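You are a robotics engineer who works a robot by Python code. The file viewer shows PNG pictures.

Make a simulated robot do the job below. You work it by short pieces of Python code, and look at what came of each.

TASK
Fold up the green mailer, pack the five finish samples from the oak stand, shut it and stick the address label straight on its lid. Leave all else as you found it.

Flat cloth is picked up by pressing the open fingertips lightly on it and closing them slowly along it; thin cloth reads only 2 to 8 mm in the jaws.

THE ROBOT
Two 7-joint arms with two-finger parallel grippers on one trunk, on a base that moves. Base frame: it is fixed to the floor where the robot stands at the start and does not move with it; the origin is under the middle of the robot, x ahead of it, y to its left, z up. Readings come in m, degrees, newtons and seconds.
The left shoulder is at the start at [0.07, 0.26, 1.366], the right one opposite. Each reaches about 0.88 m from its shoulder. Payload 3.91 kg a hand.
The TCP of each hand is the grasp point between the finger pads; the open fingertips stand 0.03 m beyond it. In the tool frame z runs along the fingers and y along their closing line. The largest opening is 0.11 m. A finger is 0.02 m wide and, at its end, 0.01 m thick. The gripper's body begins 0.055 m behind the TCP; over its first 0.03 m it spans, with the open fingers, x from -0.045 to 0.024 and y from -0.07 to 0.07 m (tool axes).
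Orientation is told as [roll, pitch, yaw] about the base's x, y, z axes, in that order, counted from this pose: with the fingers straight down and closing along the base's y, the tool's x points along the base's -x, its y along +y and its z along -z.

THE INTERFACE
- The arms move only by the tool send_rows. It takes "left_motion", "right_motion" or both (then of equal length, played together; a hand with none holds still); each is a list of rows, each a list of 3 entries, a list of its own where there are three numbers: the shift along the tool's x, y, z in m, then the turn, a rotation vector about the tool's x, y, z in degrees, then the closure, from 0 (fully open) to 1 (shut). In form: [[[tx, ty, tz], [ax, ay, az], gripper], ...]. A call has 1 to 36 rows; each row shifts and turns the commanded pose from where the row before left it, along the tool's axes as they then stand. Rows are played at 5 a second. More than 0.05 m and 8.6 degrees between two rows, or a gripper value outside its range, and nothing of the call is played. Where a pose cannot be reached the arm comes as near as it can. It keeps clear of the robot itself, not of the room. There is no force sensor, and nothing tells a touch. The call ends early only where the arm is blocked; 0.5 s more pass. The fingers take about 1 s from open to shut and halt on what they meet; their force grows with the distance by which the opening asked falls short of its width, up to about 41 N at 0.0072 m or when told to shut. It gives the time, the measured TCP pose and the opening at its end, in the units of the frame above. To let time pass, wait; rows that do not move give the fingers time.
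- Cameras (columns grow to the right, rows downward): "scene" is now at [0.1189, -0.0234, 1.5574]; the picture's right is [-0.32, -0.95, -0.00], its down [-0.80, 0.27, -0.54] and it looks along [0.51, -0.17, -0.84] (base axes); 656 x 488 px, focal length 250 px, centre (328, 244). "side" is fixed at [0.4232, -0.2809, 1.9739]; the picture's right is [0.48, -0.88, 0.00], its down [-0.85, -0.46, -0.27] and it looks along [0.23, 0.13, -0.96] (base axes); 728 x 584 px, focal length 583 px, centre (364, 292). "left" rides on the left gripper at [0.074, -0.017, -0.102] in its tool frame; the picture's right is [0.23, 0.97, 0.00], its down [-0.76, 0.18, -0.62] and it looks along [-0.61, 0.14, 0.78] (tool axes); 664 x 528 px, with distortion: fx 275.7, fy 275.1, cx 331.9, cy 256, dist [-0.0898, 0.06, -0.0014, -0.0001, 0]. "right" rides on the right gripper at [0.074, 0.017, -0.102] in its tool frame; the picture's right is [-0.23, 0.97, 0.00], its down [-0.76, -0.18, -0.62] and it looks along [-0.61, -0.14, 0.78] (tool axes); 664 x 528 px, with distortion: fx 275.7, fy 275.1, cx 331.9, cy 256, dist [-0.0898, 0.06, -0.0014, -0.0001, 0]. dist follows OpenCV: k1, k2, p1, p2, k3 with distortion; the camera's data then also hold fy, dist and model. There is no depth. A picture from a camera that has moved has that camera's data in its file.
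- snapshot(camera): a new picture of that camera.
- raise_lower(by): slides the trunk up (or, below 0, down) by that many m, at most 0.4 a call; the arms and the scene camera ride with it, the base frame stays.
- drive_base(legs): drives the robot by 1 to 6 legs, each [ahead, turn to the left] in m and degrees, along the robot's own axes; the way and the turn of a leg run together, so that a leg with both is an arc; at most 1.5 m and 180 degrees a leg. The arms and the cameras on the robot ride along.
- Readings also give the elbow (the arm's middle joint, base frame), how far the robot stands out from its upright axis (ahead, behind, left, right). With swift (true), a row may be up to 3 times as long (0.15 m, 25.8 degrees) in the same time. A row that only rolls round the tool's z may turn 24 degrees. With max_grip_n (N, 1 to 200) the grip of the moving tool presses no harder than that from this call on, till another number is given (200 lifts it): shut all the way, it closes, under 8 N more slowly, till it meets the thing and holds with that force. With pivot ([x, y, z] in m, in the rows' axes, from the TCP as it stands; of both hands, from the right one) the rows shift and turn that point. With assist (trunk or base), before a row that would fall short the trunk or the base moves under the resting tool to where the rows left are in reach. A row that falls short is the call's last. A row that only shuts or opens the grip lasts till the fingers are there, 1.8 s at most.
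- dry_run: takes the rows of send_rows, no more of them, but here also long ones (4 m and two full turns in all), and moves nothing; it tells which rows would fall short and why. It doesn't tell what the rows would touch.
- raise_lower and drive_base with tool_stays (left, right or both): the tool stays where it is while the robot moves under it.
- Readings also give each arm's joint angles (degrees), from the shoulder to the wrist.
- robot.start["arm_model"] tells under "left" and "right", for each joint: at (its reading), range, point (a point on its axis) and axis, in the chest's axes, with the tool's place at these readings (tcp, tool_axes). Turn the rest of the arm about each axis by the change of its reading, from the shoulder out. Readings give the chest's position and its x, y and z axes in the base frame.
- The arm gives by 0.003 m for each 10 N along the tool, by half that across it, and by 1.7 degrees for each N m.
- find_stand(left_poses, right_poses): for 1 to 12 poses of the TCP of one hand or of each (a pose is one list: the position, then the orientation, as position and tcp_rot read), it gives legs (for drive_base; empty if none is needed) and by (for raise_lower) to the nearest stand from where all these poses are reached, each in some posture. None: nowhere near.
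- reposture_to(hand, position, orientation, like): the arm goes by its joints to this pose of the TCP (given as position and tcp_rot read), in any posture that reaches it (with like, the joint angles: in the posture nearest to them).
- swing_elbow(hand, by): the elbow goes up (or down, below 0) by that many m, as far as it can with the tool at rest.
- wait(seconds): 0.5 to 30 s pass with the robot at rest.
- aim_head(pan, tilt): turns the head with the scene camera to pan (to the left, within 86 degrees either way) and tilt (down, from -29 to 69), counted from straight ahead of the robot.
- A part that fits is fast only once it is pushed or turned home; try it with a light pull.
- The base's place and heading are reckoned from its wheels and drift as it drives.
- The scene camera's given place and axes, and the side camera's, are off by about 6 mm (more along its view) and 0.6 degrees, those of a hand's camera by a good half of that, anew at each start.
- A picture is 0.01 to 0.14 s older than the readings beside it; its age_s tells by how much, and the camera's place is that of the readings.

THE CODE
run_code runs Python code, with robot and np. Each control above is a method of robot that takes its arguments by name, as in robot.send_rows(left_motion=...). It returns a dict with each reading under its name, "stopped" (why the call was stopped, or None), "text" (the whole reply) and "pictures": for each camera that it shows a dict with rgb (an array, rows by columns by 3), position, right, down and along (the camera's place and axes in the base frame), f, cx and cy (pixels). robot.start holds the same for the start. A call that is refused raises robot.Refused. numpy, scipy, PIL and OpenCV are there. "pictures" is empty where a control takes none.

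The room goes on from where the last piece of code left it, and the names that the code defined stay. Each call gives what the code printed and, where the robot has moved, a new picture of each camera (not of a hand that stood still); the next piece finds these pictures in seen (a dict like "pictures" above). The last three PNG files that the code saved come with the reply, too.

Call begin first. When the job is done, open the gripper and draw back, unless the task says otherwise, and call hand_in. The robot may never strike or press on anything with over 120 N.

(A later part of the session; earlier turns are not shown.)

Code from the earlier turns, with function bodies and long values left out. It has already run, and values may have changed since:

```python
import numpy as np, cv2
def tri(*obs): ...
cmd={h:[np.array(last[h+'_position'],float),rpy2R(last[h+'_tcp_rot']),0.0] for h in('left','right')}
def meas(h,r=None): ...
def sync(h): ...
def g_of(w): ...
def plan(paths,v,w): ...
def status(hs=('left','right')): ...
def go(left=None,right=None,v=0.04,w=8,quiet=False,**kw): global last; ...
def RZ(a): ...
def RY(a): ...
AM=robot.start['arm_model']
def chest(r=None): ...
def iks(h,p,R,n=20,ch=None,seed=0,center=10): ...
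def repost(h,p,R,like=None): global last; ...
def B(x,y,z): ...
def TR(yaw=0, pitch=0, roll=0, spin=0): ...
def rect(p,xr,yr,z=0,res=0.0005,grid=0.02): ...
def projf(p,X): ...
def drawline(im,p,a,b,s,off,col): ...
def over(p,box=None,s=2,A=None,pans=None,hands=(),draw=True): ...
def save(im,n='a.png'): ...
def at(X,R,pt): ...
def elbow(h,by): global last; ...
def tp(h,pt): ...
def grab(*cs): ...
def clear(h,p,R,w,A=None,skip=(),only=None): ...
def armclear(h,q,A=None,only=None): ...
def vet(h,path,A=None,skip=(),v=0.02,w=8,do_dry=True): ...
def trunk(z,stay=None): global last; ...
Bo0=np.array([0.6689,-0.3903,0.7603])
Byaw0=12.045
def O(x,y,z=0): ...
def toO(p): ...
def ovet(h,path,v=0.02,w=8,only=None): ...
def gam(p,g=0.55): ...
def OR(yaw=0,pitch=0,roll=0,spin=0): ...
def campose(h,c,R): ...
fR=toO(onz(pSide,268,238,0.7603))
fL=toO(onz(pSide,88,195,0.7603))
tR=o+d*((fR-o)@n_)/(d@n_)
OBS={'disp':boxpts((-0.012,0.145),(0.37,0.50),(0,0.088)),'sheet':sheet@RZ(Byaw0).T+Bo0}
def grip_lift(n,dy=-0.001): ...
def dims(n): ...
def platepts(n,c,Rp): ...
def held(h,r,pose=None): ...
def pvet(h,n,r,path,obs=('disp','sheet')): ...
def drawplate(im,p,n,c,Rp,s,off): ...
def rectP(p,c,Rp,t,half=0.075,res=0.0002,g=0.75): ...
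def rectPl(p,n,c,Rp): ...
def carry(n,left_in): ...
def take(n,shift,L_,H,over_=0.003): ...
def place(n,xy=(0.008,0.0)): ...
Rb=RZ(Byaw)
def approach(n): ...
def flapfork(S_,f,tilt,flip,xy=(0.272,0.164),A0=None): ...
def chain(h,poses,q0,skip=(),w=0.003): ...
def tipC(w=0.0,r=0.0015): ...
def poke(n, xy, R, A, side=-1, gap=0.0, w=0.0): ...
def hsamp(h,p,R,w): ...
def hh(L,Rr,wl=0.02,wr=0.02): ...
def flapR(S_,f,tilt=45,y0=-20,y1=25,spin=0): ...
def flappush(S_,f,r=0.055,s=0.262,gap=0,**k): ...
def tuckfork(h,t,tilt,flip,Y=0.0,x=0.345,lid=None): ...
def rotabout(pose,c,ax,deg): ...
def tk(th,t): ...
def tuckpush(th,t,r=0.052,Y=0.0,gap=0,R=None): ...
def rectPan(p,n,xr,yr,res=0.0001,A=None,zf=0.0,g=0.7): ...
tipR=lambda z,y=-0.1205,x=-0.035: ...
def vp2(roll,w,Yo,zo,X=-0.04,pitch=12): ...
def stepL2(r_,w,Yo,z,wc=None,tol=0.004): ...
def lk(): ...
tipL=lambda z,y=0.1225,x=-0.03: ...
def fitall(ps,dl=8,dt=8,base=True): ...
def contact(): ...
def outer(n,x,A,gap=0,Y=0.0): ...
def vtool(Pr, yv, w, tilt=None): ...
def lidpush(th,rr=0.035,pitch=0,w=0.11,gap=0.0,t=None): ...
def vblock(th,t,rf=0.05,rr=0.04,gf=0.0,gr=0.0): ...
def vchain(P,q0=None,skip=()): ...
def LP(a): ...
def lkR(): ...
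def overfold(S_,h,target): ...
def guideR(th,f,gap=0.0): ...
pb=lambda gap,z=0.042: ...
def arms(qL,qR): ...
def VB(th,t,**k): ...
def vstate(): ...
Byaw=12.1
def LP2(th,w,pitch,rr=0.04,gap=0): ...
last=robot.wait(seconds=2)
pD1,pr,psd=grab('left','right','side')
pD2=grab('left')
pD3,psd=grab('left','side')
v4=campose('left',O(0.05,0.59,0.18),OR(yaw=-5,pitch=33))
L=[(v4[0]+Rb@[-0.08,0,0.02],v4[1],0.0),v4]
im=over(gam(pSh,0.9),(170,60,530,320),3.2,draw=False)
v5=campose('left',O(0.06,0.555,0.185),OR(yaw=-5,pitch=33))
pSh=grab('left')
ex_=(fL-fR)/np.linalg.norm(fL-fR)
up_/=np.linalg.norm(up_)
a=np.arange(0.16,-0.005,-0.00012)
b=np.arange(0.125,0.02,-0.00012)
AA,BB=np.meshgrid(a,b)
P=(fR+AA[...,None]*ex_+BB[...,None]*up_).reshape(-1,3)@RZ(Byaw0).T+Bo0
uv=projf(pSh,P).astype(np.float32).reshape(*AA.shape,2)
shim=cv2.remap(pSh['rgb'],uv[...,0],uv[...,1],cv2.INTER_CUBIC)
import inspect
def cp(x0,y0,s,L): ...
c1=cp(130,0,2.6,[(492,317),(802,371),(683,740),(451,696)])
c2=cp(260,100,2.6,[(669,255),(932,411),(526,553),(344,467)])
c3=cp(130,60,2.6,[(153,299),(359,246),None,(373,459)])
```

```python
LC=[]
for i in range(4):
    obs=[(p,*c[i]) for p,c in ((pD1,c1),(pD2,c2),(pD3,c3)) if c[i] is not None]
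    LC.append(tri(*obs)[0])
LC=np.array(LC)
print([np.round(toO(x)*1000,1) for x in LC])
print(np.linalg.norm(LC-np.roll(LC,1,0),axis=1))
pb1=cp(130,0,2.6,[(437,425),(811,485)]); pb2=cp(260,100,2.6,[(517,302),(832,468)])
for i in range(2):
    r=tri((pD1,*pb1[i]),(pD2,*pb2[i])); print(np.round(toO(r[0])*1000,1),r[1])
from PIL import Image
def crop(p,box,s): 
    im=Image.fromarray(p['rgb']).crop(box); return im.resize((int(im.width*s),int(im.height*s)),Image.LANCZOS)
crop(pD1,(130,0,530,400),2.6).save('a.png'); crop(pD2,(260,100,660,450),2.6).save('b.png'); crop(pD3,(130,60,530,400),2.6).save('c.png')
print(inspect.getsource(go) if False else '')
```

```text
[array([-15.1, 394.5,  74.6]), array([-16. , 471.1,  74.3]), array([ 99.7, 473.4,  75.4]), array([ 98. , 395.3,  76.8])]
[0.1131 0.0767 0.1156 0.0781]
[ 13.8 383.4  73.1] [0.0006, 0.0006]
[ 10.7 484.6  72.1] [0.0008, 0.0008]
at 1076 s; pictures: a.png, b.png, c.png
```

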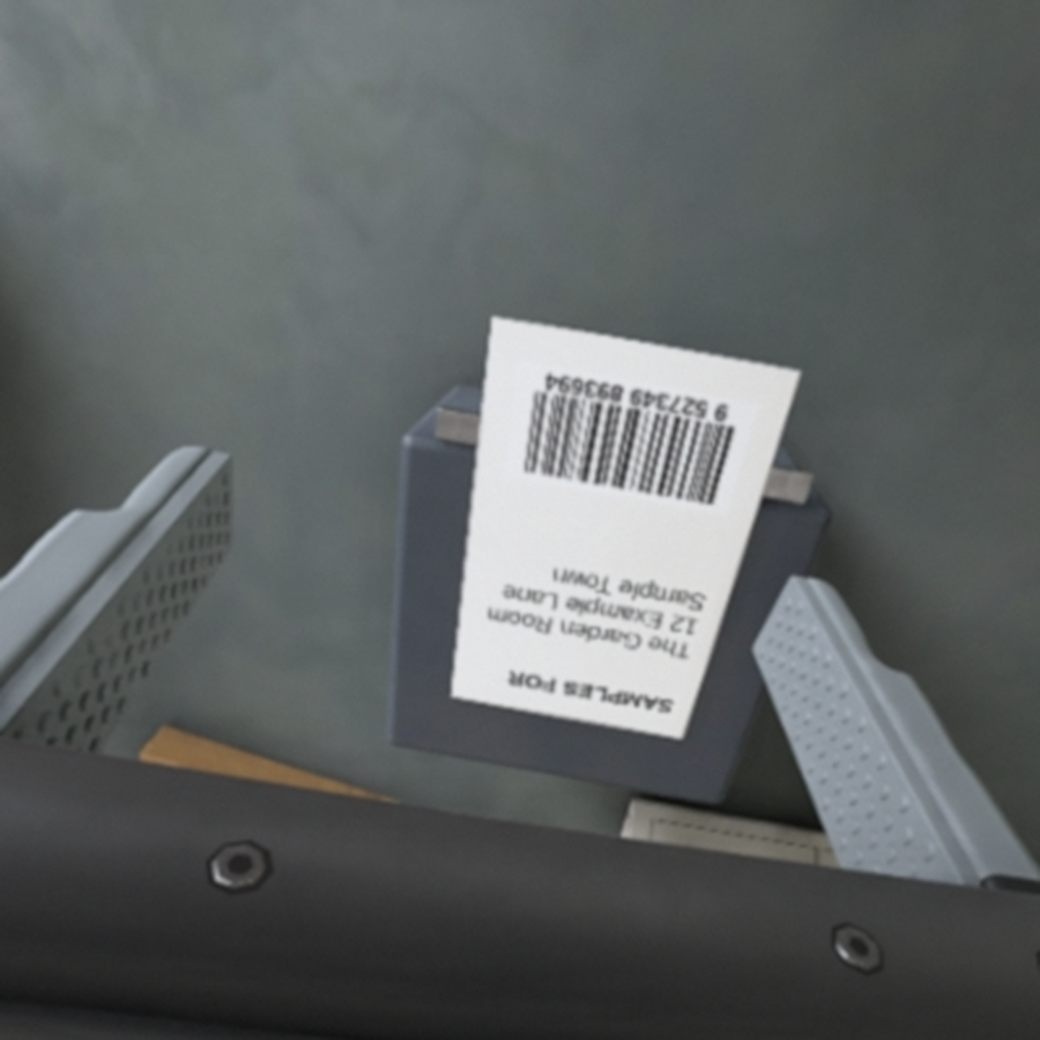

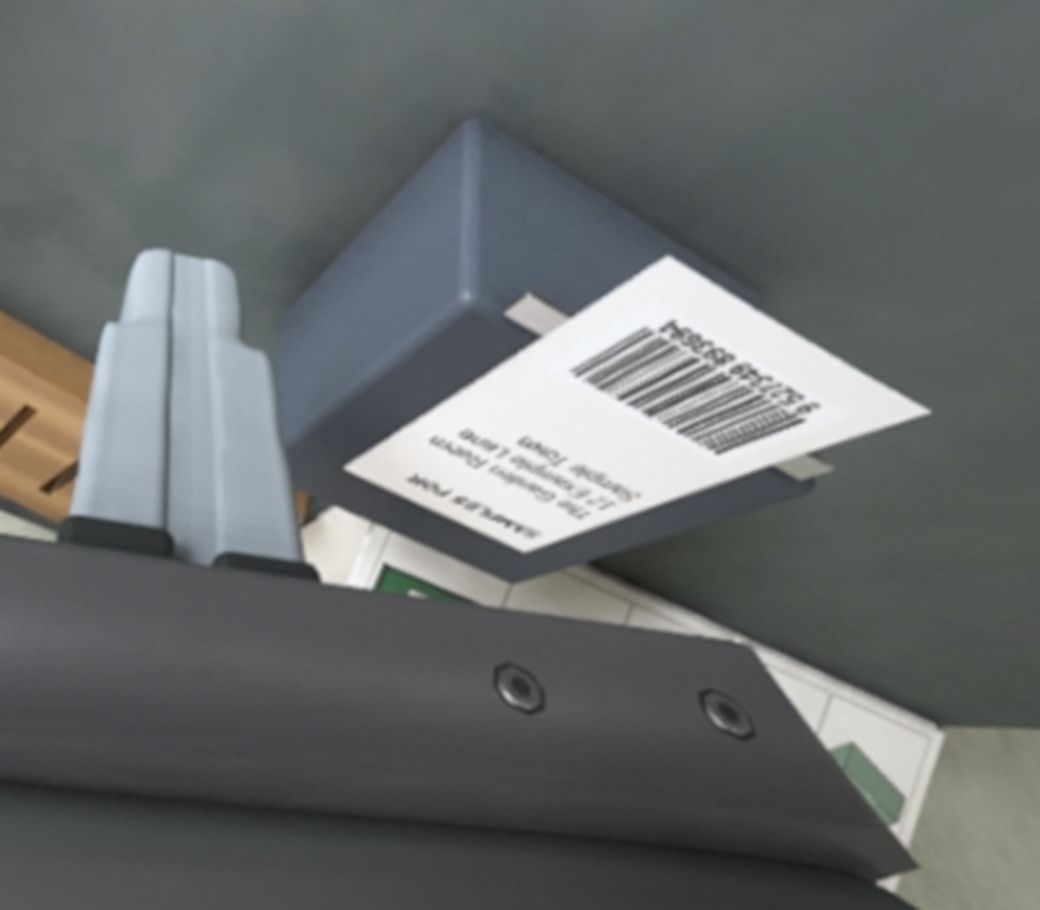

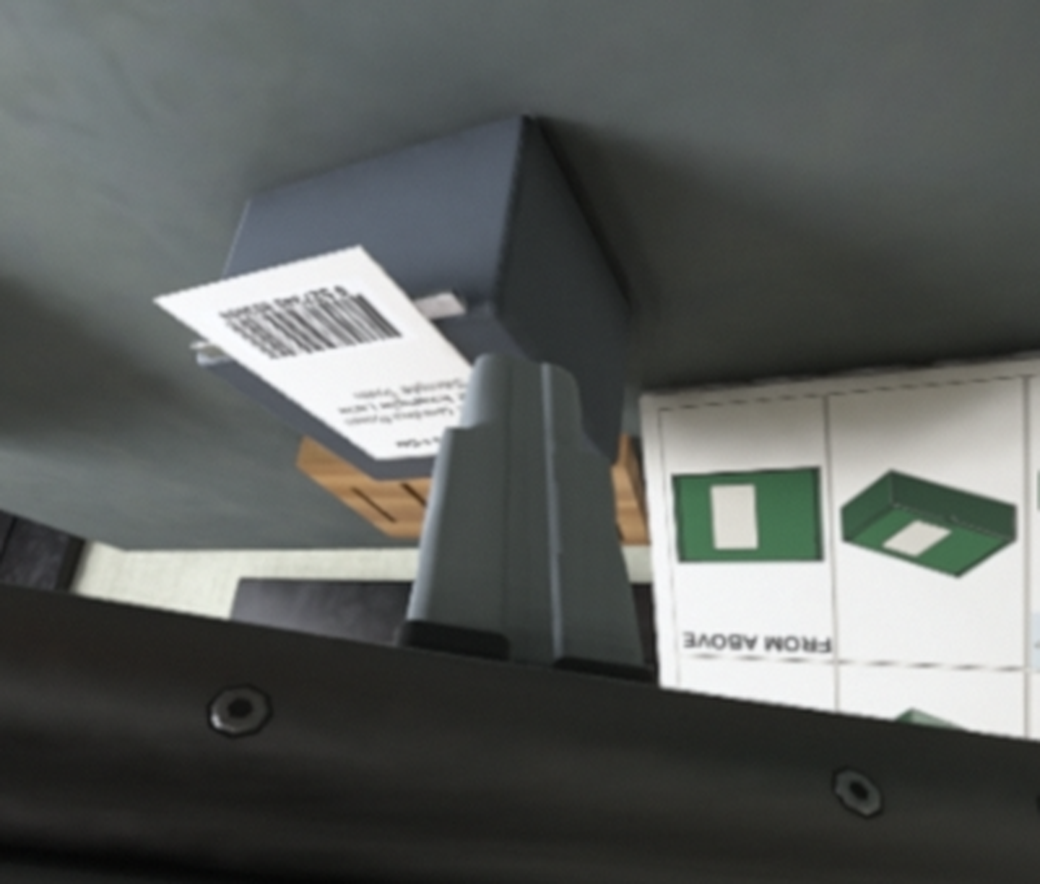

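```python
def labR(yaw,down,flip):
    a=np.radians(yaw); d=np.radians(down)
    z=np.array([np.cos(a)*np.cos(d),np.sin(a)*np.cos(d),-np.sin(d)]); y=flip*np.array([np.cos(a)*np.sin(d),np.sin(a)*np.sin(d),np.cos(d)])
    return np.array([np.cross(y,z),y,z]).T
Lf=O(-0.0155,0.4328,0.0745); RL0=RZ(Byaw0+0.8)
def pinchpose(Lf,RL,yaw,down,flip,depth=0.014,Y=0.0):
    R=RL@labR(yaw,down,flip); return at(Lf+RL@np.array([depth,Y,0]),R,(0,0,0.03)),R
def lidlab(th,h=0.0,X=0.0,Y=-0.0195):
    RL=RZ(Byaw)@RY(th); far=B(X+0.0575,Y,0.0785+h); return far-RL@np.array([0.115,0,0]),RL
print(lidlab(10)[0]-B(0,0,0))
rg=np.array(AM['left']['range']); cp0,cR0=chest()
for zc in (1.27,1.17,1.07):
  for flip in(-1,1):
    for yaw in (0,-15,-30,-45):
        ch_=(np.array([cp0[0],cp0[1],zc]),cR0); o=[]
        for pose in (pinchpose(Lf,RL0,yaw,0,flip),pinchpose(*lidlab(10),yaw,0,flip)):
            qs=iks('left',*pose,n=6,ch=ch_)
            if qs:
                m=[np.minimum(q-rg[:,0],rg[:,1]-q).min() for q in qs]; q=qs[int(np.argmax(m))]; o.append((round(max(m)),np.round(q).astype(int).tolist()))
            else: o.append(None)
        print(zc,flip,yaw,o)
```

```text
[-0.0504 -0.0308  0.0985]
1.27 -1 0 [(51, [-13, 31, -14, 92, 23, 8, 121]), (6, [-4, -17, -59, 82, 62, -2, 80])]
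1.27 -1 -15 [(45, [-12, 39, -14, 87, 11, 20, 127]), (19, [-1, -4, -63, 93, 50, -11, 85])]
1.27 -1 -30 [(47, [-6, 32, 11, 75, -37, 32, 107]), (30, [3, 7, -62, 99, 33, -16, 97])]
1.27 -1 -45 [(53, [4, 47, -19, 64, -22, 53, 119]), (31, [-1, 8, -43, 100, -1, -11, 102])]
1.27 1 0 [(47, [-9, 38, -29, 91, 37, 5, -52]), (6, [-3, -17, -61, 82, 63, -2, -99])]
1.27 1 -15 [(45, [-2, 50, -45, 85, 39, 15, -37]), (20, [1, -3, -66, 93, 54, -13, -93])]
1.27 1 -30 [(40, [-5, 29, 17, 73, -44, 29, -78]), (33, [11, 10, -75, 98, 44, -19, -77])]
1.27 1 -45 [(61, [6, 51, -31, 65, -5, 54, -48]), (43, [21, 20, -83, 99, 32, -15, -59])]
1.17 -1 0 [(33, [-11, 49, -29, 111, 39, -10, 126]), (4, [-1, -19, -65, 100, 71, -11, 62])]
1.17 -1 -15 [(39, [-13, 21, 25, 105, -31, 4, 117]), (15, [-1, -8, -63, 110, 56, -23, 67])]
1.17 -1 -30 [(43, [-10, 32, 23, 95, -41, 18, 119]), (28, [7, 6, -66, 116, 42, -32, 86])]
1.17 -1 -45 [(38, [-3, 44, 10, 82, -46, 36, 118]), (27, [5, 11, -48, 117, 3, -30, 107])]
1.17 1 0 [(33, [-14, 45, -22, 111, 33, -10, -55]), (4, [-1, -19, -65, 100, 71, -11, -118])]
1.17 1 -15 [(39, [-11, 59, -31, 105, 31, 4, -40]), (15, [0, -8, -65, 110, 58, -23, -112])]
1.17 1 -30 [(40, [-9, 31, 25, 95, -44, 18, -62]), (28, [11, 7, -71, 116, 47, -33, -92])]
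1.17 1 -45 [(59, [-5, 53, -5, 85, -23, 40, -50]), (28, [27, 21, -82, 116, 33, -32, -63])]
1.07 -1 0 [(18, [-4, 64, -39, 126, 49, -26, 128]), None]
1.07 -1 -15 [(25, [7, 78, -55, 119, 45, -10, 147]), (4, [1, -19, -63, 123, 66, -31, 43])]
1.07 -1 -30 [(35, [-8, 34, 31, 109, -47, 9, 134]), (15, [9, -4, -63, 129, 53, -48, 64])]
1.07 -1 -45 [(34, [-4, 46, 23, 97, -50, 27, 132]), (15, [17, 12, -55, 129, 9, -49, 112])]
1.07 1 0 [(18, [8, 68, -57, 126, 59, -26, -51]), None]
1.07 1 -15 [(25, [26, 79, -79, 119, 51, -10, -32]), (4, [1, -19, -63, 123, 66, -32, -137])]
1.07 1 -30 [(34, [-9, 36, 29, 110, -44, 9, -46]), (15, [10, -4, -64, 129, 53, -48, -116])]
1.07 1 -45 [(46, [38, 82, -82, 98, 35, 31, -14]), (15, [35, 19, -80, 129, 35, -50, -66])]
at 1076 s; pictures: none, as the robot has not moved
```

```python
pc_,Rc_,gc_=cmd['left']; print(toO(pc_), toO(meas('left')[0]))
YW=-28
RLg=RL0@RY(3.5)
pG,RG=pinchpose(Lf,RLg,YW,0,-1)
pre1=pG-RG[:,2]*0.06+np.array([0,0,0.12])
path=[(O(0.09,0.55,0.21),Rc_,gc_),(O(0.0,0.52,0.26),Rc_,g_of(0.03)),(pre1,RG,g_of(0.03))]
print(toO(pre1))
ovet('left',path,only=['disp','sheet'])
print(vet('left',path))
```

```text
[0.1786 0.5617 0.1398] [0.1794 0.5605 0.1433]
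[-0.0814  0.4741  0.1985]
obstacles (39.3, 'disp', 'tip-', 0)
left n 24 ik 0.0 [ 28.  80. -94. 103.  56.  13. 160.] clear (120.9, 'table', 'tip+', 0) arm (144, 'table', 'j6', 23)
every row is in reach
True
at 1076 s; pictures: scene, side
```

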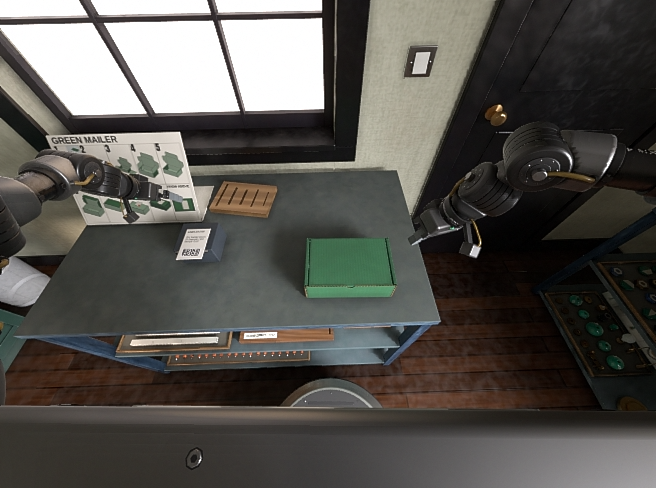

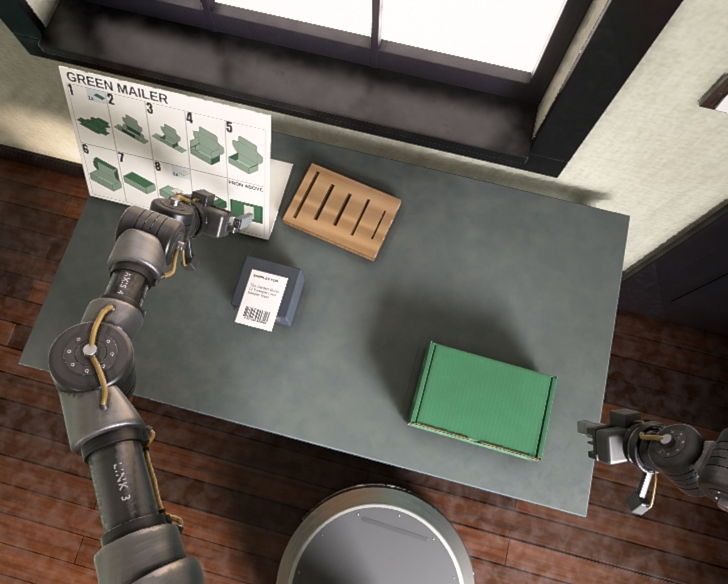

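```python
go(left=path,v=0.03,w=6)
print(last['left_elbow'], armclear('left',np.array(last['left_joint angles']))[:2])
```

```text
left p [0.4906 0.0552 0.96  ] rpy [-87.    1.5  74.8] w 0.0303 err mm [ 0.3 -1.2  1.2] deg 0.2 q [48.4, 79.2, -119.0, 103.1, 61.7, 11.3, 161.0]
[0.1534, 0.1601, 1.1938] [(143, 'table', 'j6'), (156, 'table', 'j5')]
at 1082 s; pictures: scene, left, side
```

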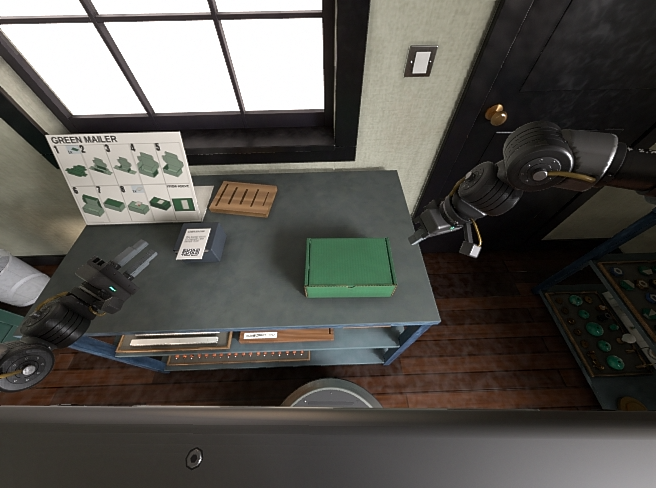

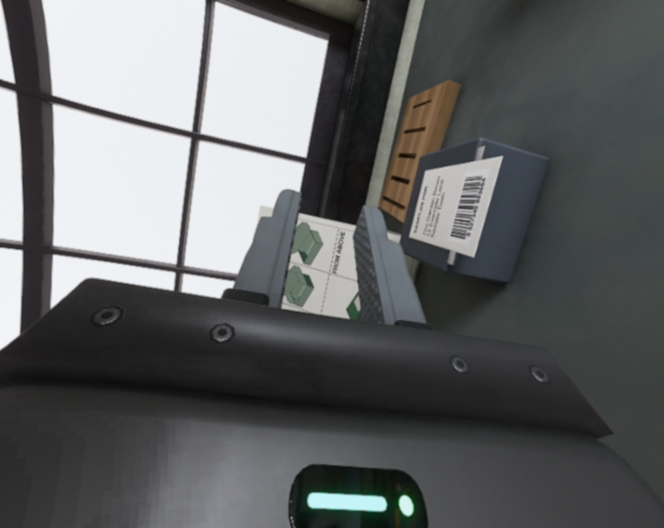

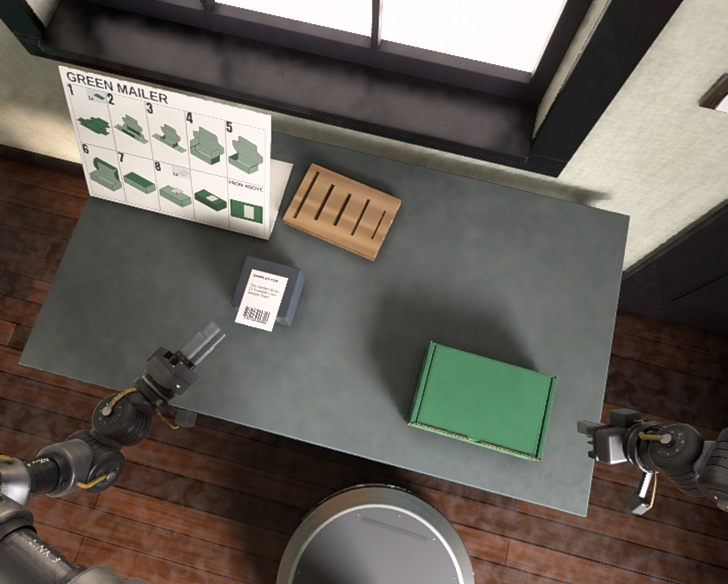

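```python
elbow('left',-0.08)
print(np.round(last['left_joint angles']), last['left_elbow'])
pD4,psd=grab('left','side')
def drawlab(p,box,s,C,hands=()):
    im=over(p,box,s,hands=hands,draw=False); off=np.array(box[:2])
    for i in range(4): drawline(im,p,C[i],C[(i+1)%4],s,off,(255,0,0))
    return im
save(drawlab(pD4,(340,80,600,320),4,LC),'a.png')
save(over(psd,(60,60,300,250),5,draw=False),'b.png')
```

```text
None [0.0399, 0.1117, 1.1179] [-30.8, 65.8, -7.8, 106.2, 19.0, 19.4, 147.4]
[-31.  66.  -8. 106.  19.  19. 147.] [0.0399, 0.1117, 1.1179]
at 1085 s; pictures: scene, side, a.png, b.png
```

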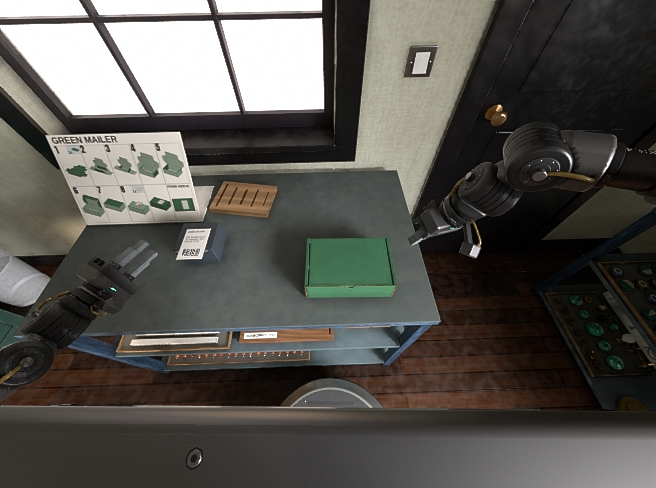

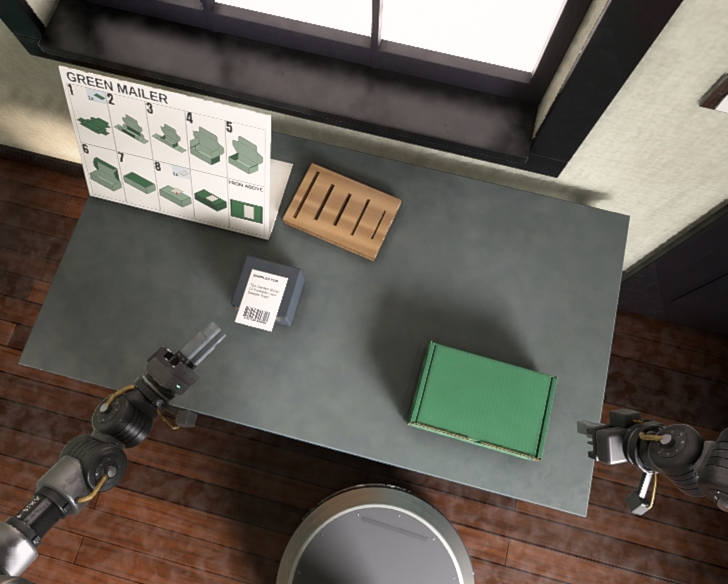

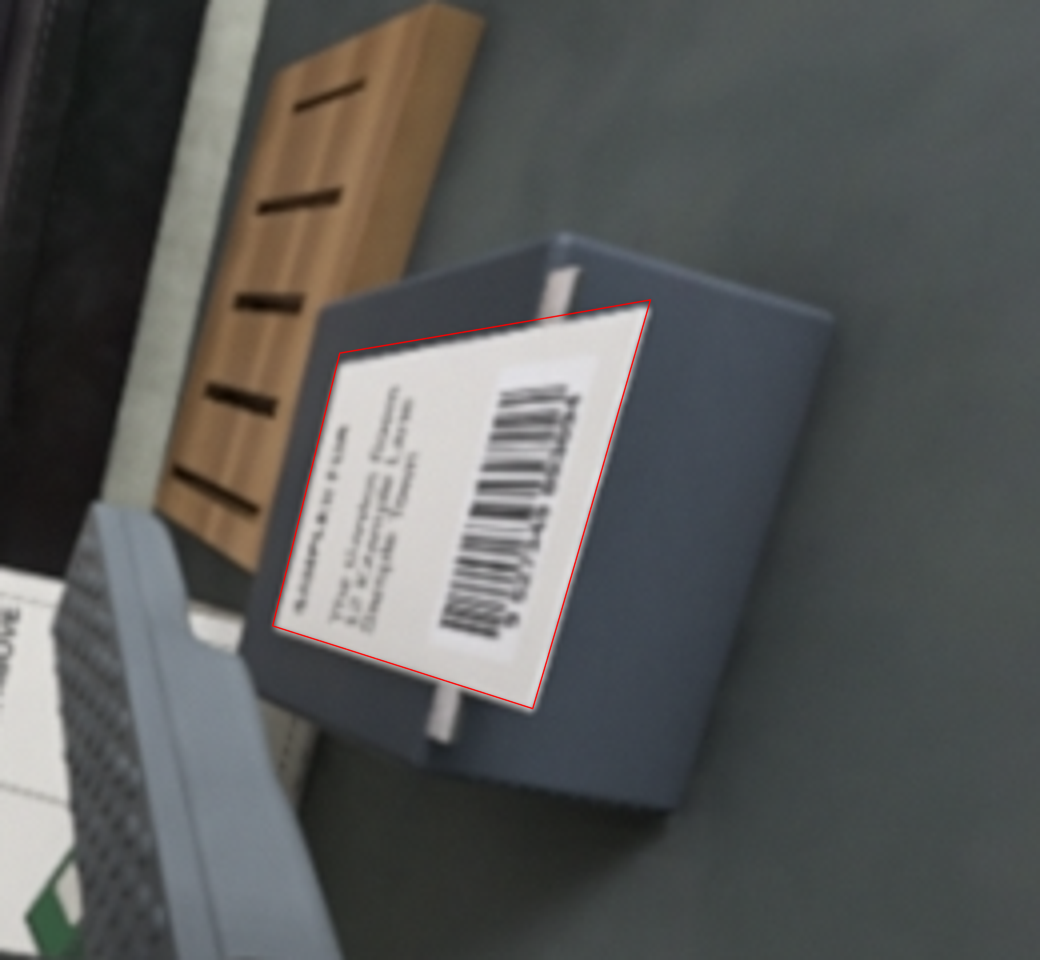

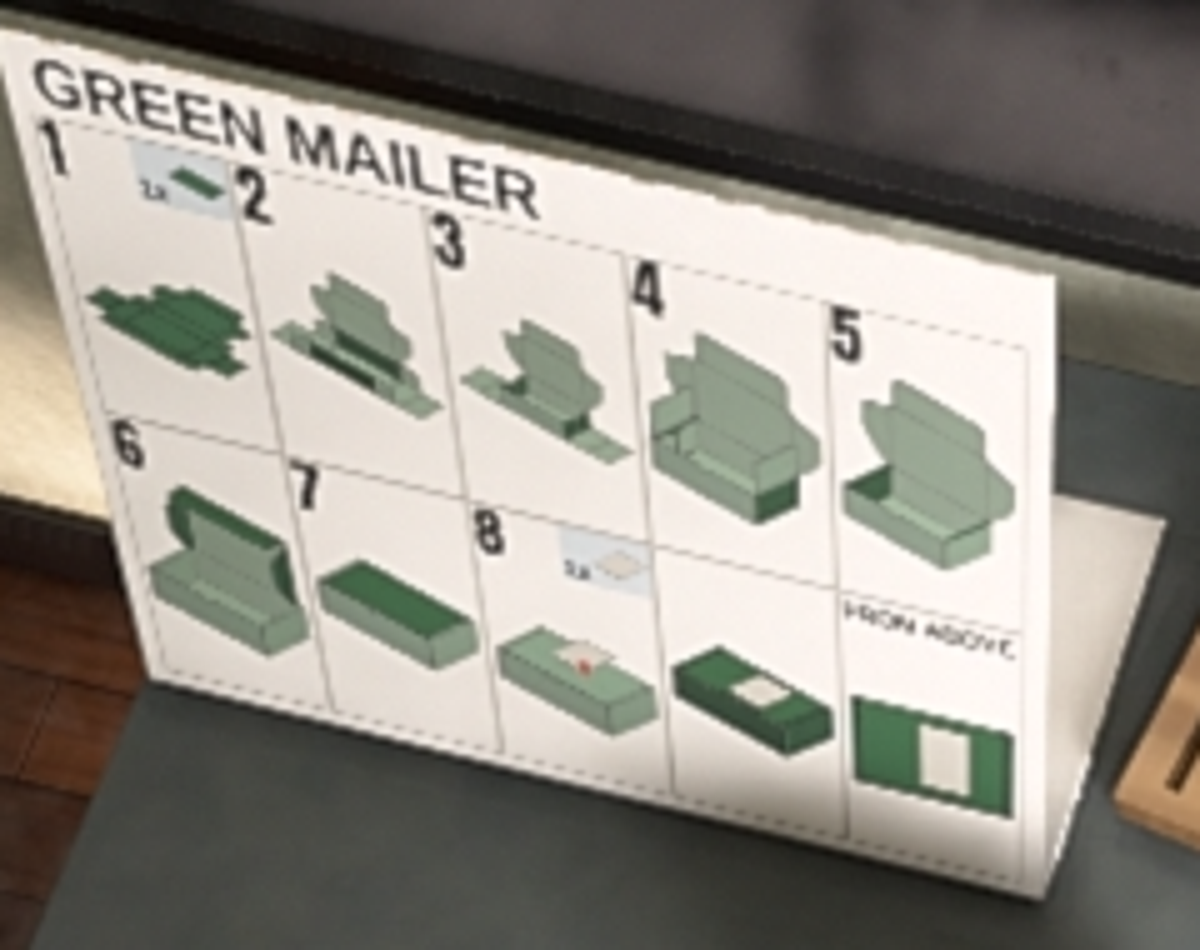

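```python
def cpx(x0,y0,s,L): return [None if q is None else (x0+q[0]/s,y0+q[1]/s) for q in L]
c5=cpx(340,80,4,[(648,305),(534,710),(274,627),(339,365)])
LC=np.array([tri(*[(p,*c[i]) for p,c in ((pD1,c1),(pD2,c2),(pD3,c3),(pD4,c5)) if c[i] is not None])[0] for i in range(4)])
print(np.round([toO(x)*1000 for x in LC],1))
cmd['left']=[pre1,RG,g_of(0.03)] if np.linalg.norm(cmd['left'][0]-pre1)<0.01 else cmd['left']
print(cmd['left'][0]-pre1, meas('left')[0]-pre1)
sync('left')
pre2=pG-RG[:,2]*0.035+np.array([0,0,0.004])
path=[(pG-RG[:,2]*0.05+np.array([0,0,0.03]),RG,g_of(0.025)),(pre2,RG,g_of(0.025))]
ovet('left',path,only=['disp','sheet'])
print(vet('left',path))
```

```text
[[-15.  394.9  74.5]
 [-16.  471.3  74. ]
 [100.3 474.   74.4]
 [ 98.4 396.3  76.2]]
[0. 0. 0.] [-0.0002 -0.0012  0.0013]
obstacles (15.8, 'disp', 'tip-', 6)
left n 7 ik 0.0 [-15.  48. -13.  85.   3.  31. 134.] clear (18.5, 'table', 'body', 6) arm (26, 'table', 'j6', 6)
every row is in reach
True
at 1085 s; pictures: scene, side
```

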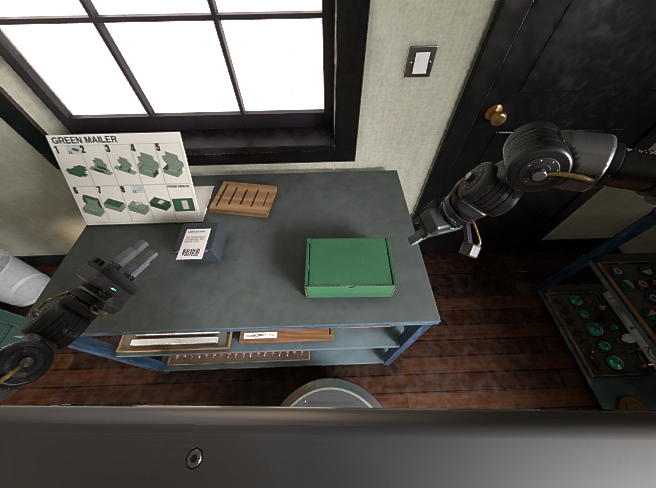

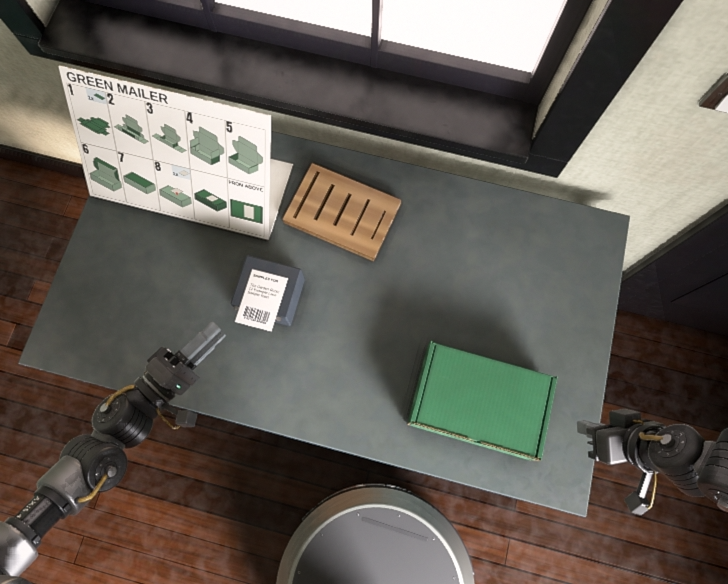

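```python
go(left=path,v=0.015,w=6)
pD5,psd,psc=grab('left','side','scene')
save(drawlab(pD5,(150,60,550,380),2.6,LC,hands=['left']),'a.png')
save(over(psd,(110,240,330,440),4.5,draw=False),'b.png')
save(over(psc,(60,200,260,360),5,draw=False),'c.png')
print(toO(tp('left',(0,0,0.03))))
```

```text
left p [0.5166 0.0504 0.8416] rpy [-87.1   1.6  74.8] w 0.0246 err mm [2.2 0.5 0.2] deg 0.2 q [-12.8, 50.9, -20.3, 84.1, 10.8, 31.5, 137.7]
[-0.4667  1.0032 -0.6805]
at 1088 s; pictures: scene, left, side, a.png, b.png, c.png
```

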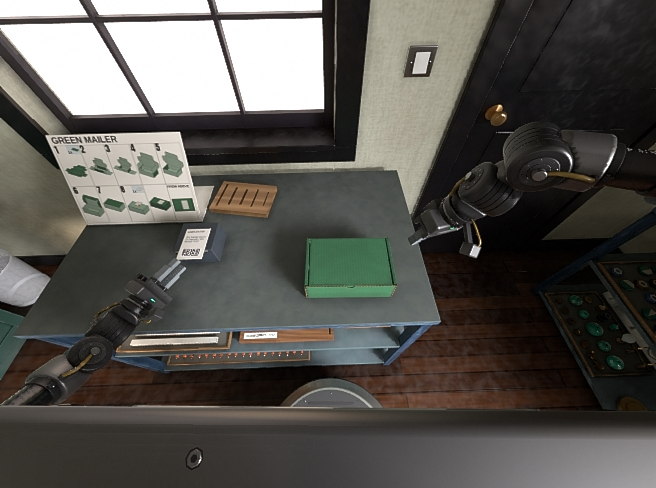

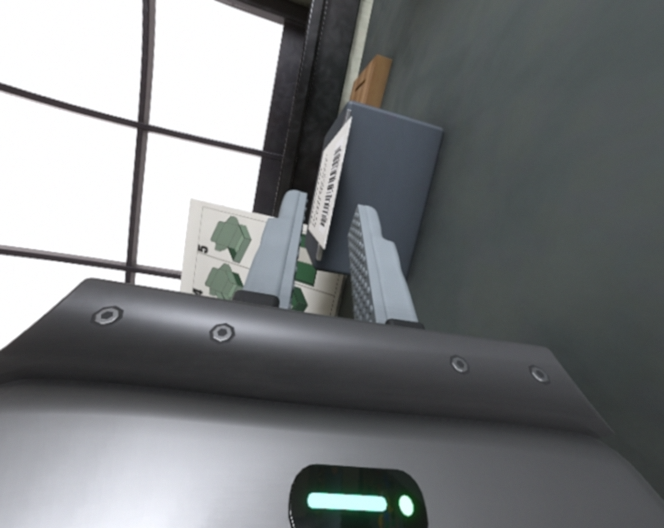

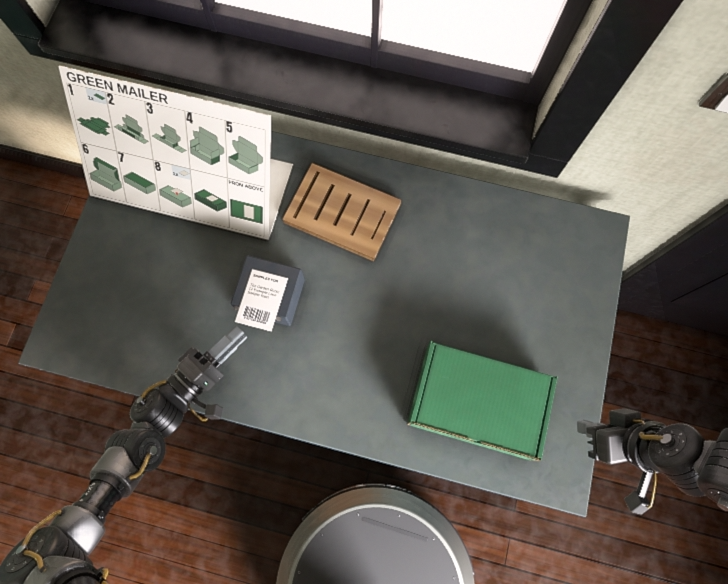

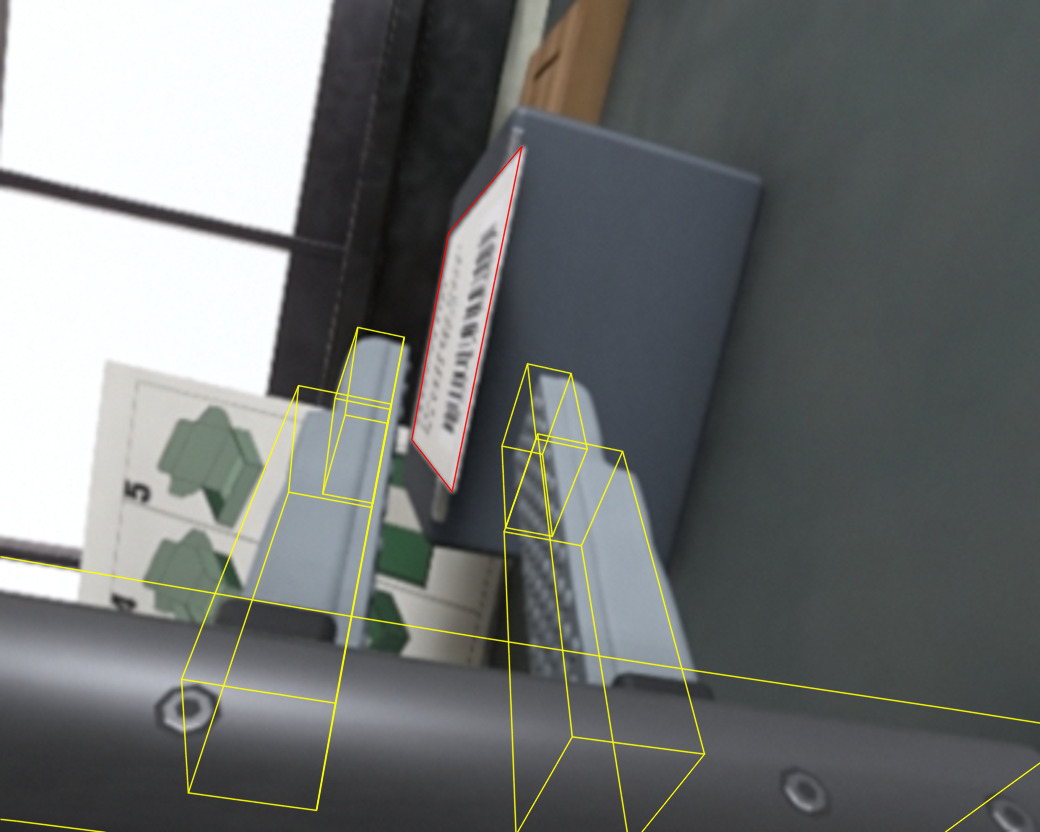

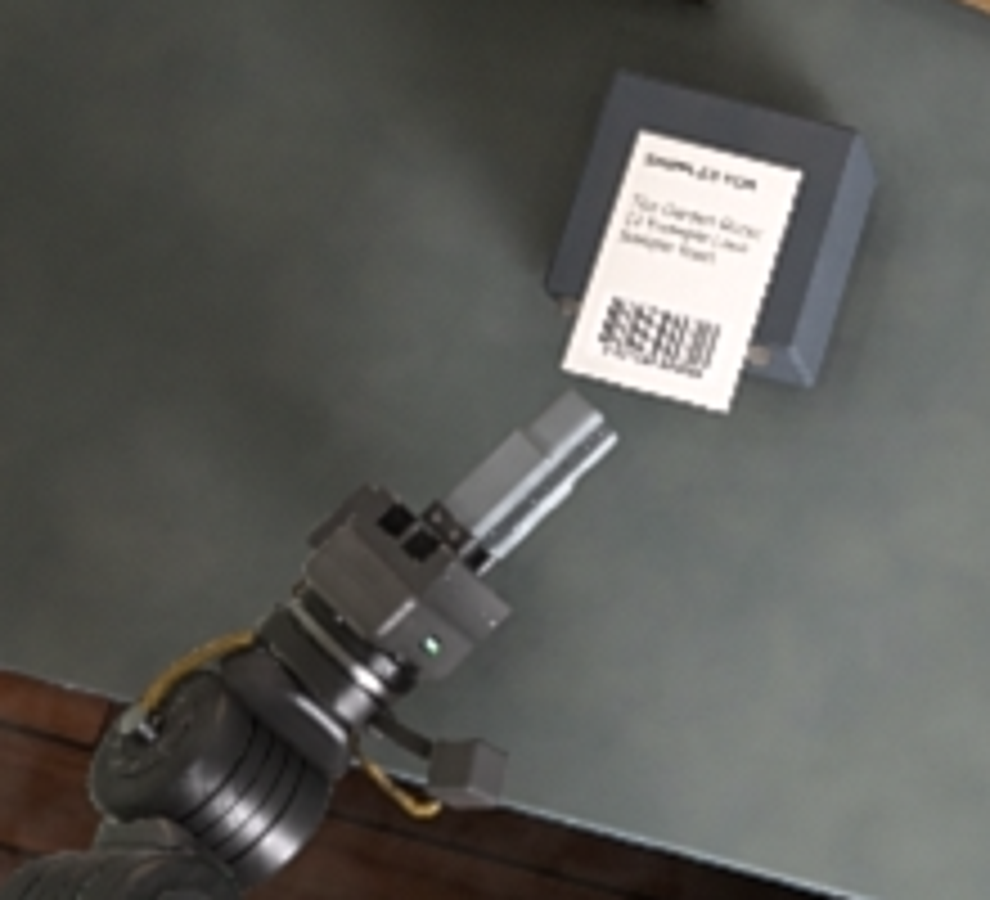

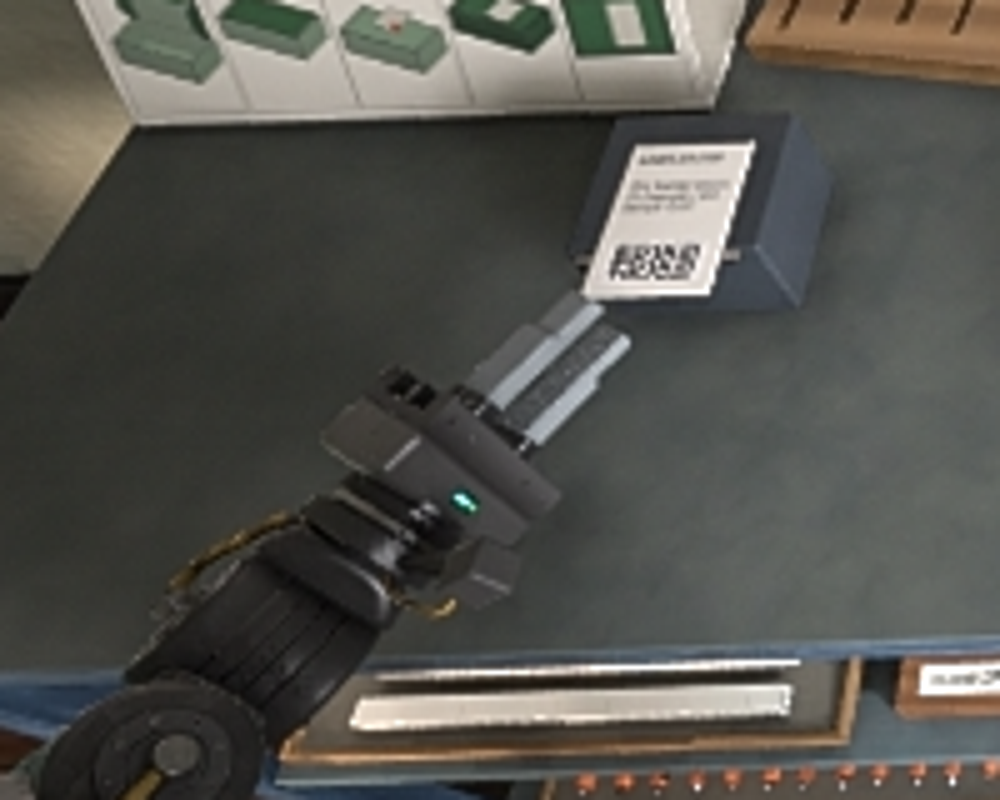

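```python
Lf=O(-0.0155,0.4331,0.0752)
pG,RG=pinchpose(Lf,RLg,YW,0,-1,depth=0.0145)
offL=cmd['left'][0]-meas('left')[0]; print(offL)
go(left=[(pG+offL,RG,g_of(0.012))],v=0.01,w=6)
pD6,psd,psc=grab('left','side','scene')
save(drawlab(pD6,(200,60,500,360),3.4,LC,hands=['left']),'a.png')
save(over(psd,(170,240,330,400),6,draw=False),'b.png')
p_,R_=meas('left'); print(toO(p_+R_[:,2]*0.03))
```

```text
[-0.0022 -0.0005 -0.0002]
left p [0.5481 0.0437 0.837 ] rpy [-87.1   1.6  74.8] w 0.0114 err mm [1.7 3.1 0.9] deg 0.2 q [-7.0, 48.6, -22.5, 81.4, 7.8, 30.0, 136.3]
[-0.001   0.4359  0.0752]
at 1089 s; pictures: scene, left, side, a.png, b.png
```

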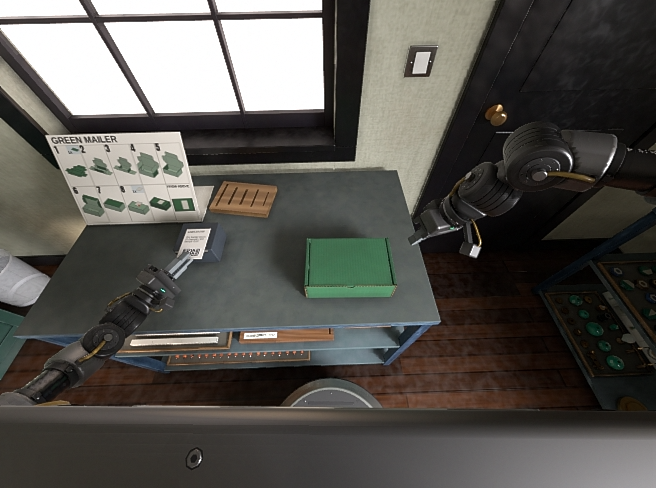

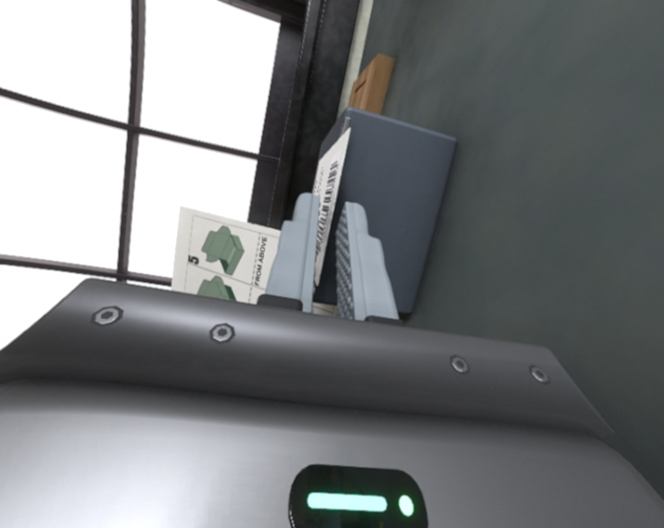

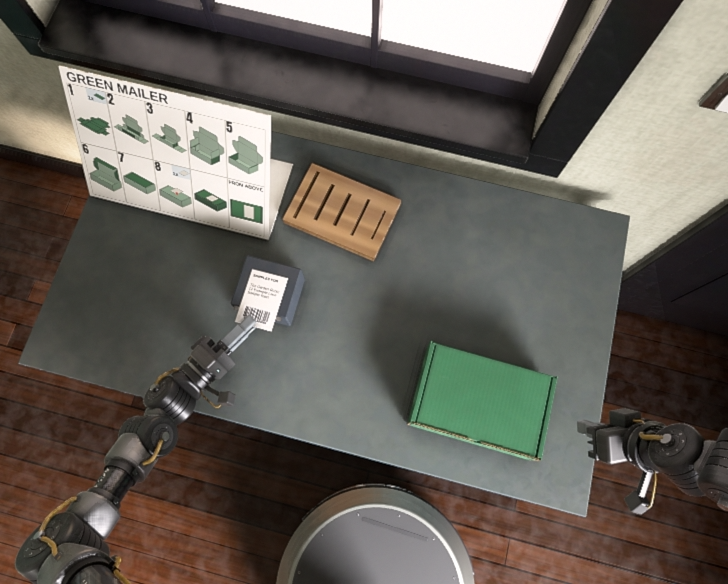

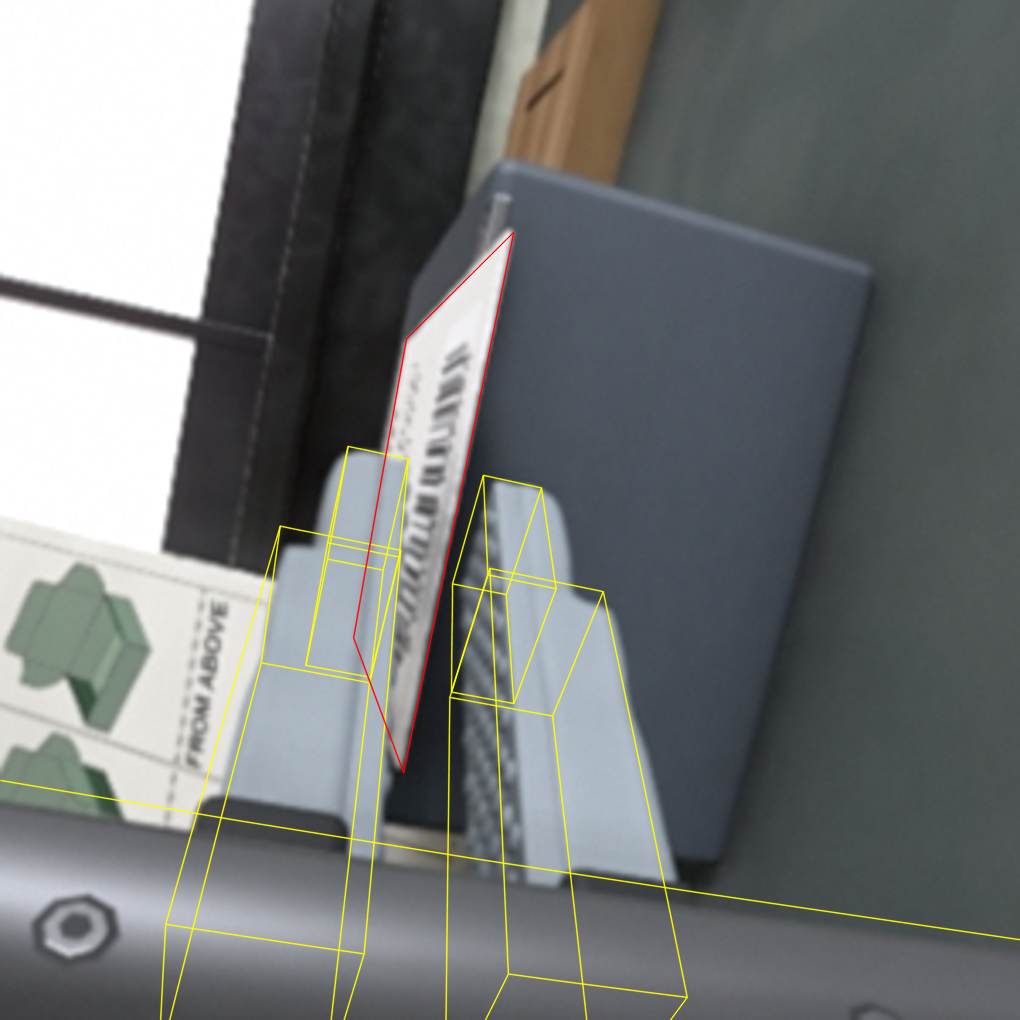

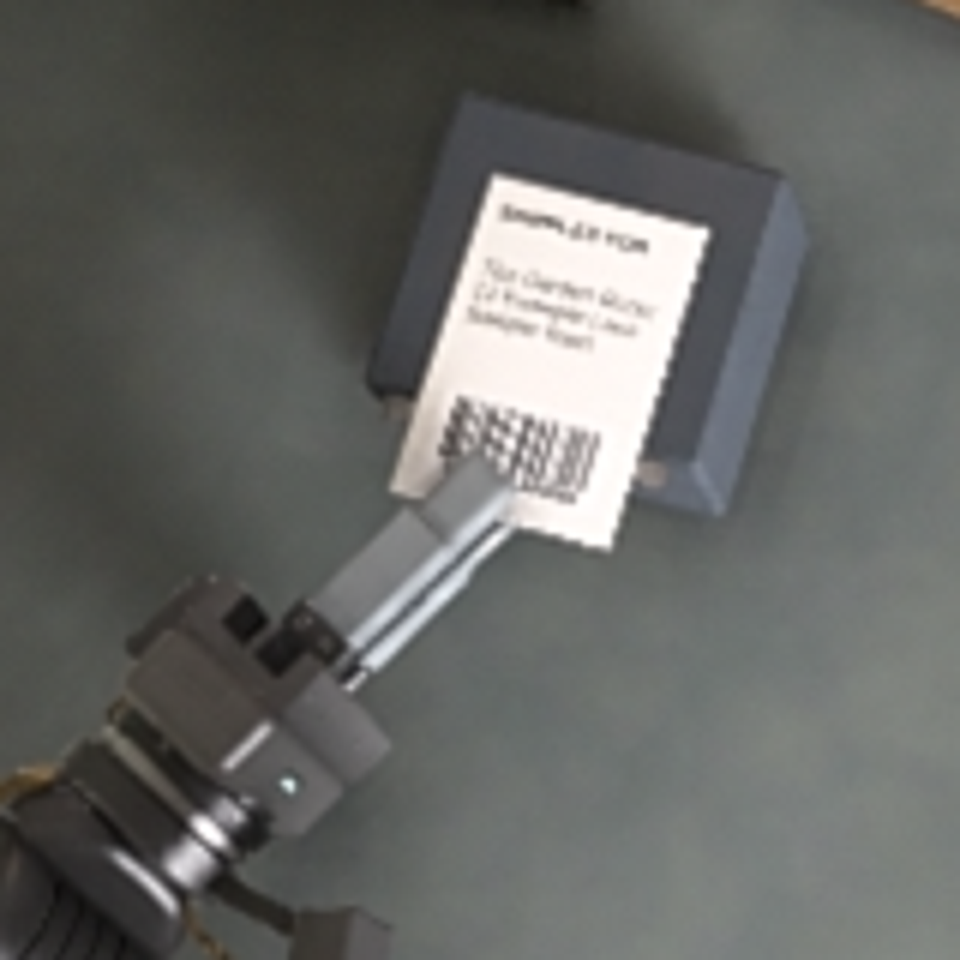

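```python
RLg=RL0@RY(1.5)
pG,RG=pinchpose(Lf,RLg,YW,0,-1,depth=0.015,Y=-0.003)
offL=cmd['left'][0]-meas('left')[0]; print(offL, clear('left',pG,RG,0.01)[:2])
go(left=[(pG+offL,RG,g_of(0.012))],v=0.005,w=2)
p_,R_=meas('left'); print(toO(p_+R_[:,2]*0.03))
go(left=[(pG+offL,RG,g_of(0.006))]); go(left=[(pG+offL,RG,1.0)])
last=robot.wait(seconds=0.6); status(['left'])
pD7,psd=grab('left','side')
save(drawlab(pD7,(200,60,500,360),3.4,LC),'a.png')
save(drawlab(psd,(170,240,330,400),6,LC),'b.png')
p_,R_=meas('left'); print(toO(p_+R_[:,2]*0.03)); GRIP0=(p_.copy(),R_.copy())
```

```text
[-0.0017 -0.0031 -0.0009] [(11.5, 'table', 'body'), (32.0, 'table', 'wrist')]
left p [0.5495 0.0365 0.8357] rpy [-88.5   0.9  74.7] w 0.0114 err mm [1.5 1.4 0.8] deg 0.3 q [-6.7, 47.3, -22.7, 80.8, 8.6, 31.2, 135.0]
[-0.0011  0.4285  0.0746]
left p [0.5498 0.0364 0.8356] rpy [-88.5   0.9  74.7] w 0.007 err mm [1.8 1.3 0.7] deg 0.3 q [-6.7, 47.3, -22.7, 80.8, 8.6, 31.2, 134.9]
left p [0.5487 0.0358 0.8361] rpy [-89.    0.7  74.7] w 0.0001 err mm [0.7 0.7 1.2] deg 0.4 q [-6.6, 47.2, -22.7, 80.6, 8.8, 31.6, 134.8]
left p [0.5487 0.0358 0.8362] rpy [-89.1   0.7  74.7] w 0.0001 err mm [0.7 0.7 1.3] deg 0.4 q [-6.6, 47.1, -22.7, 80.5, 8.8, 31.7, 134.8]
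[-0.002   0.428   0.0754]
at 1092 s; pictures: scene, left, side, a.png, b.png
```

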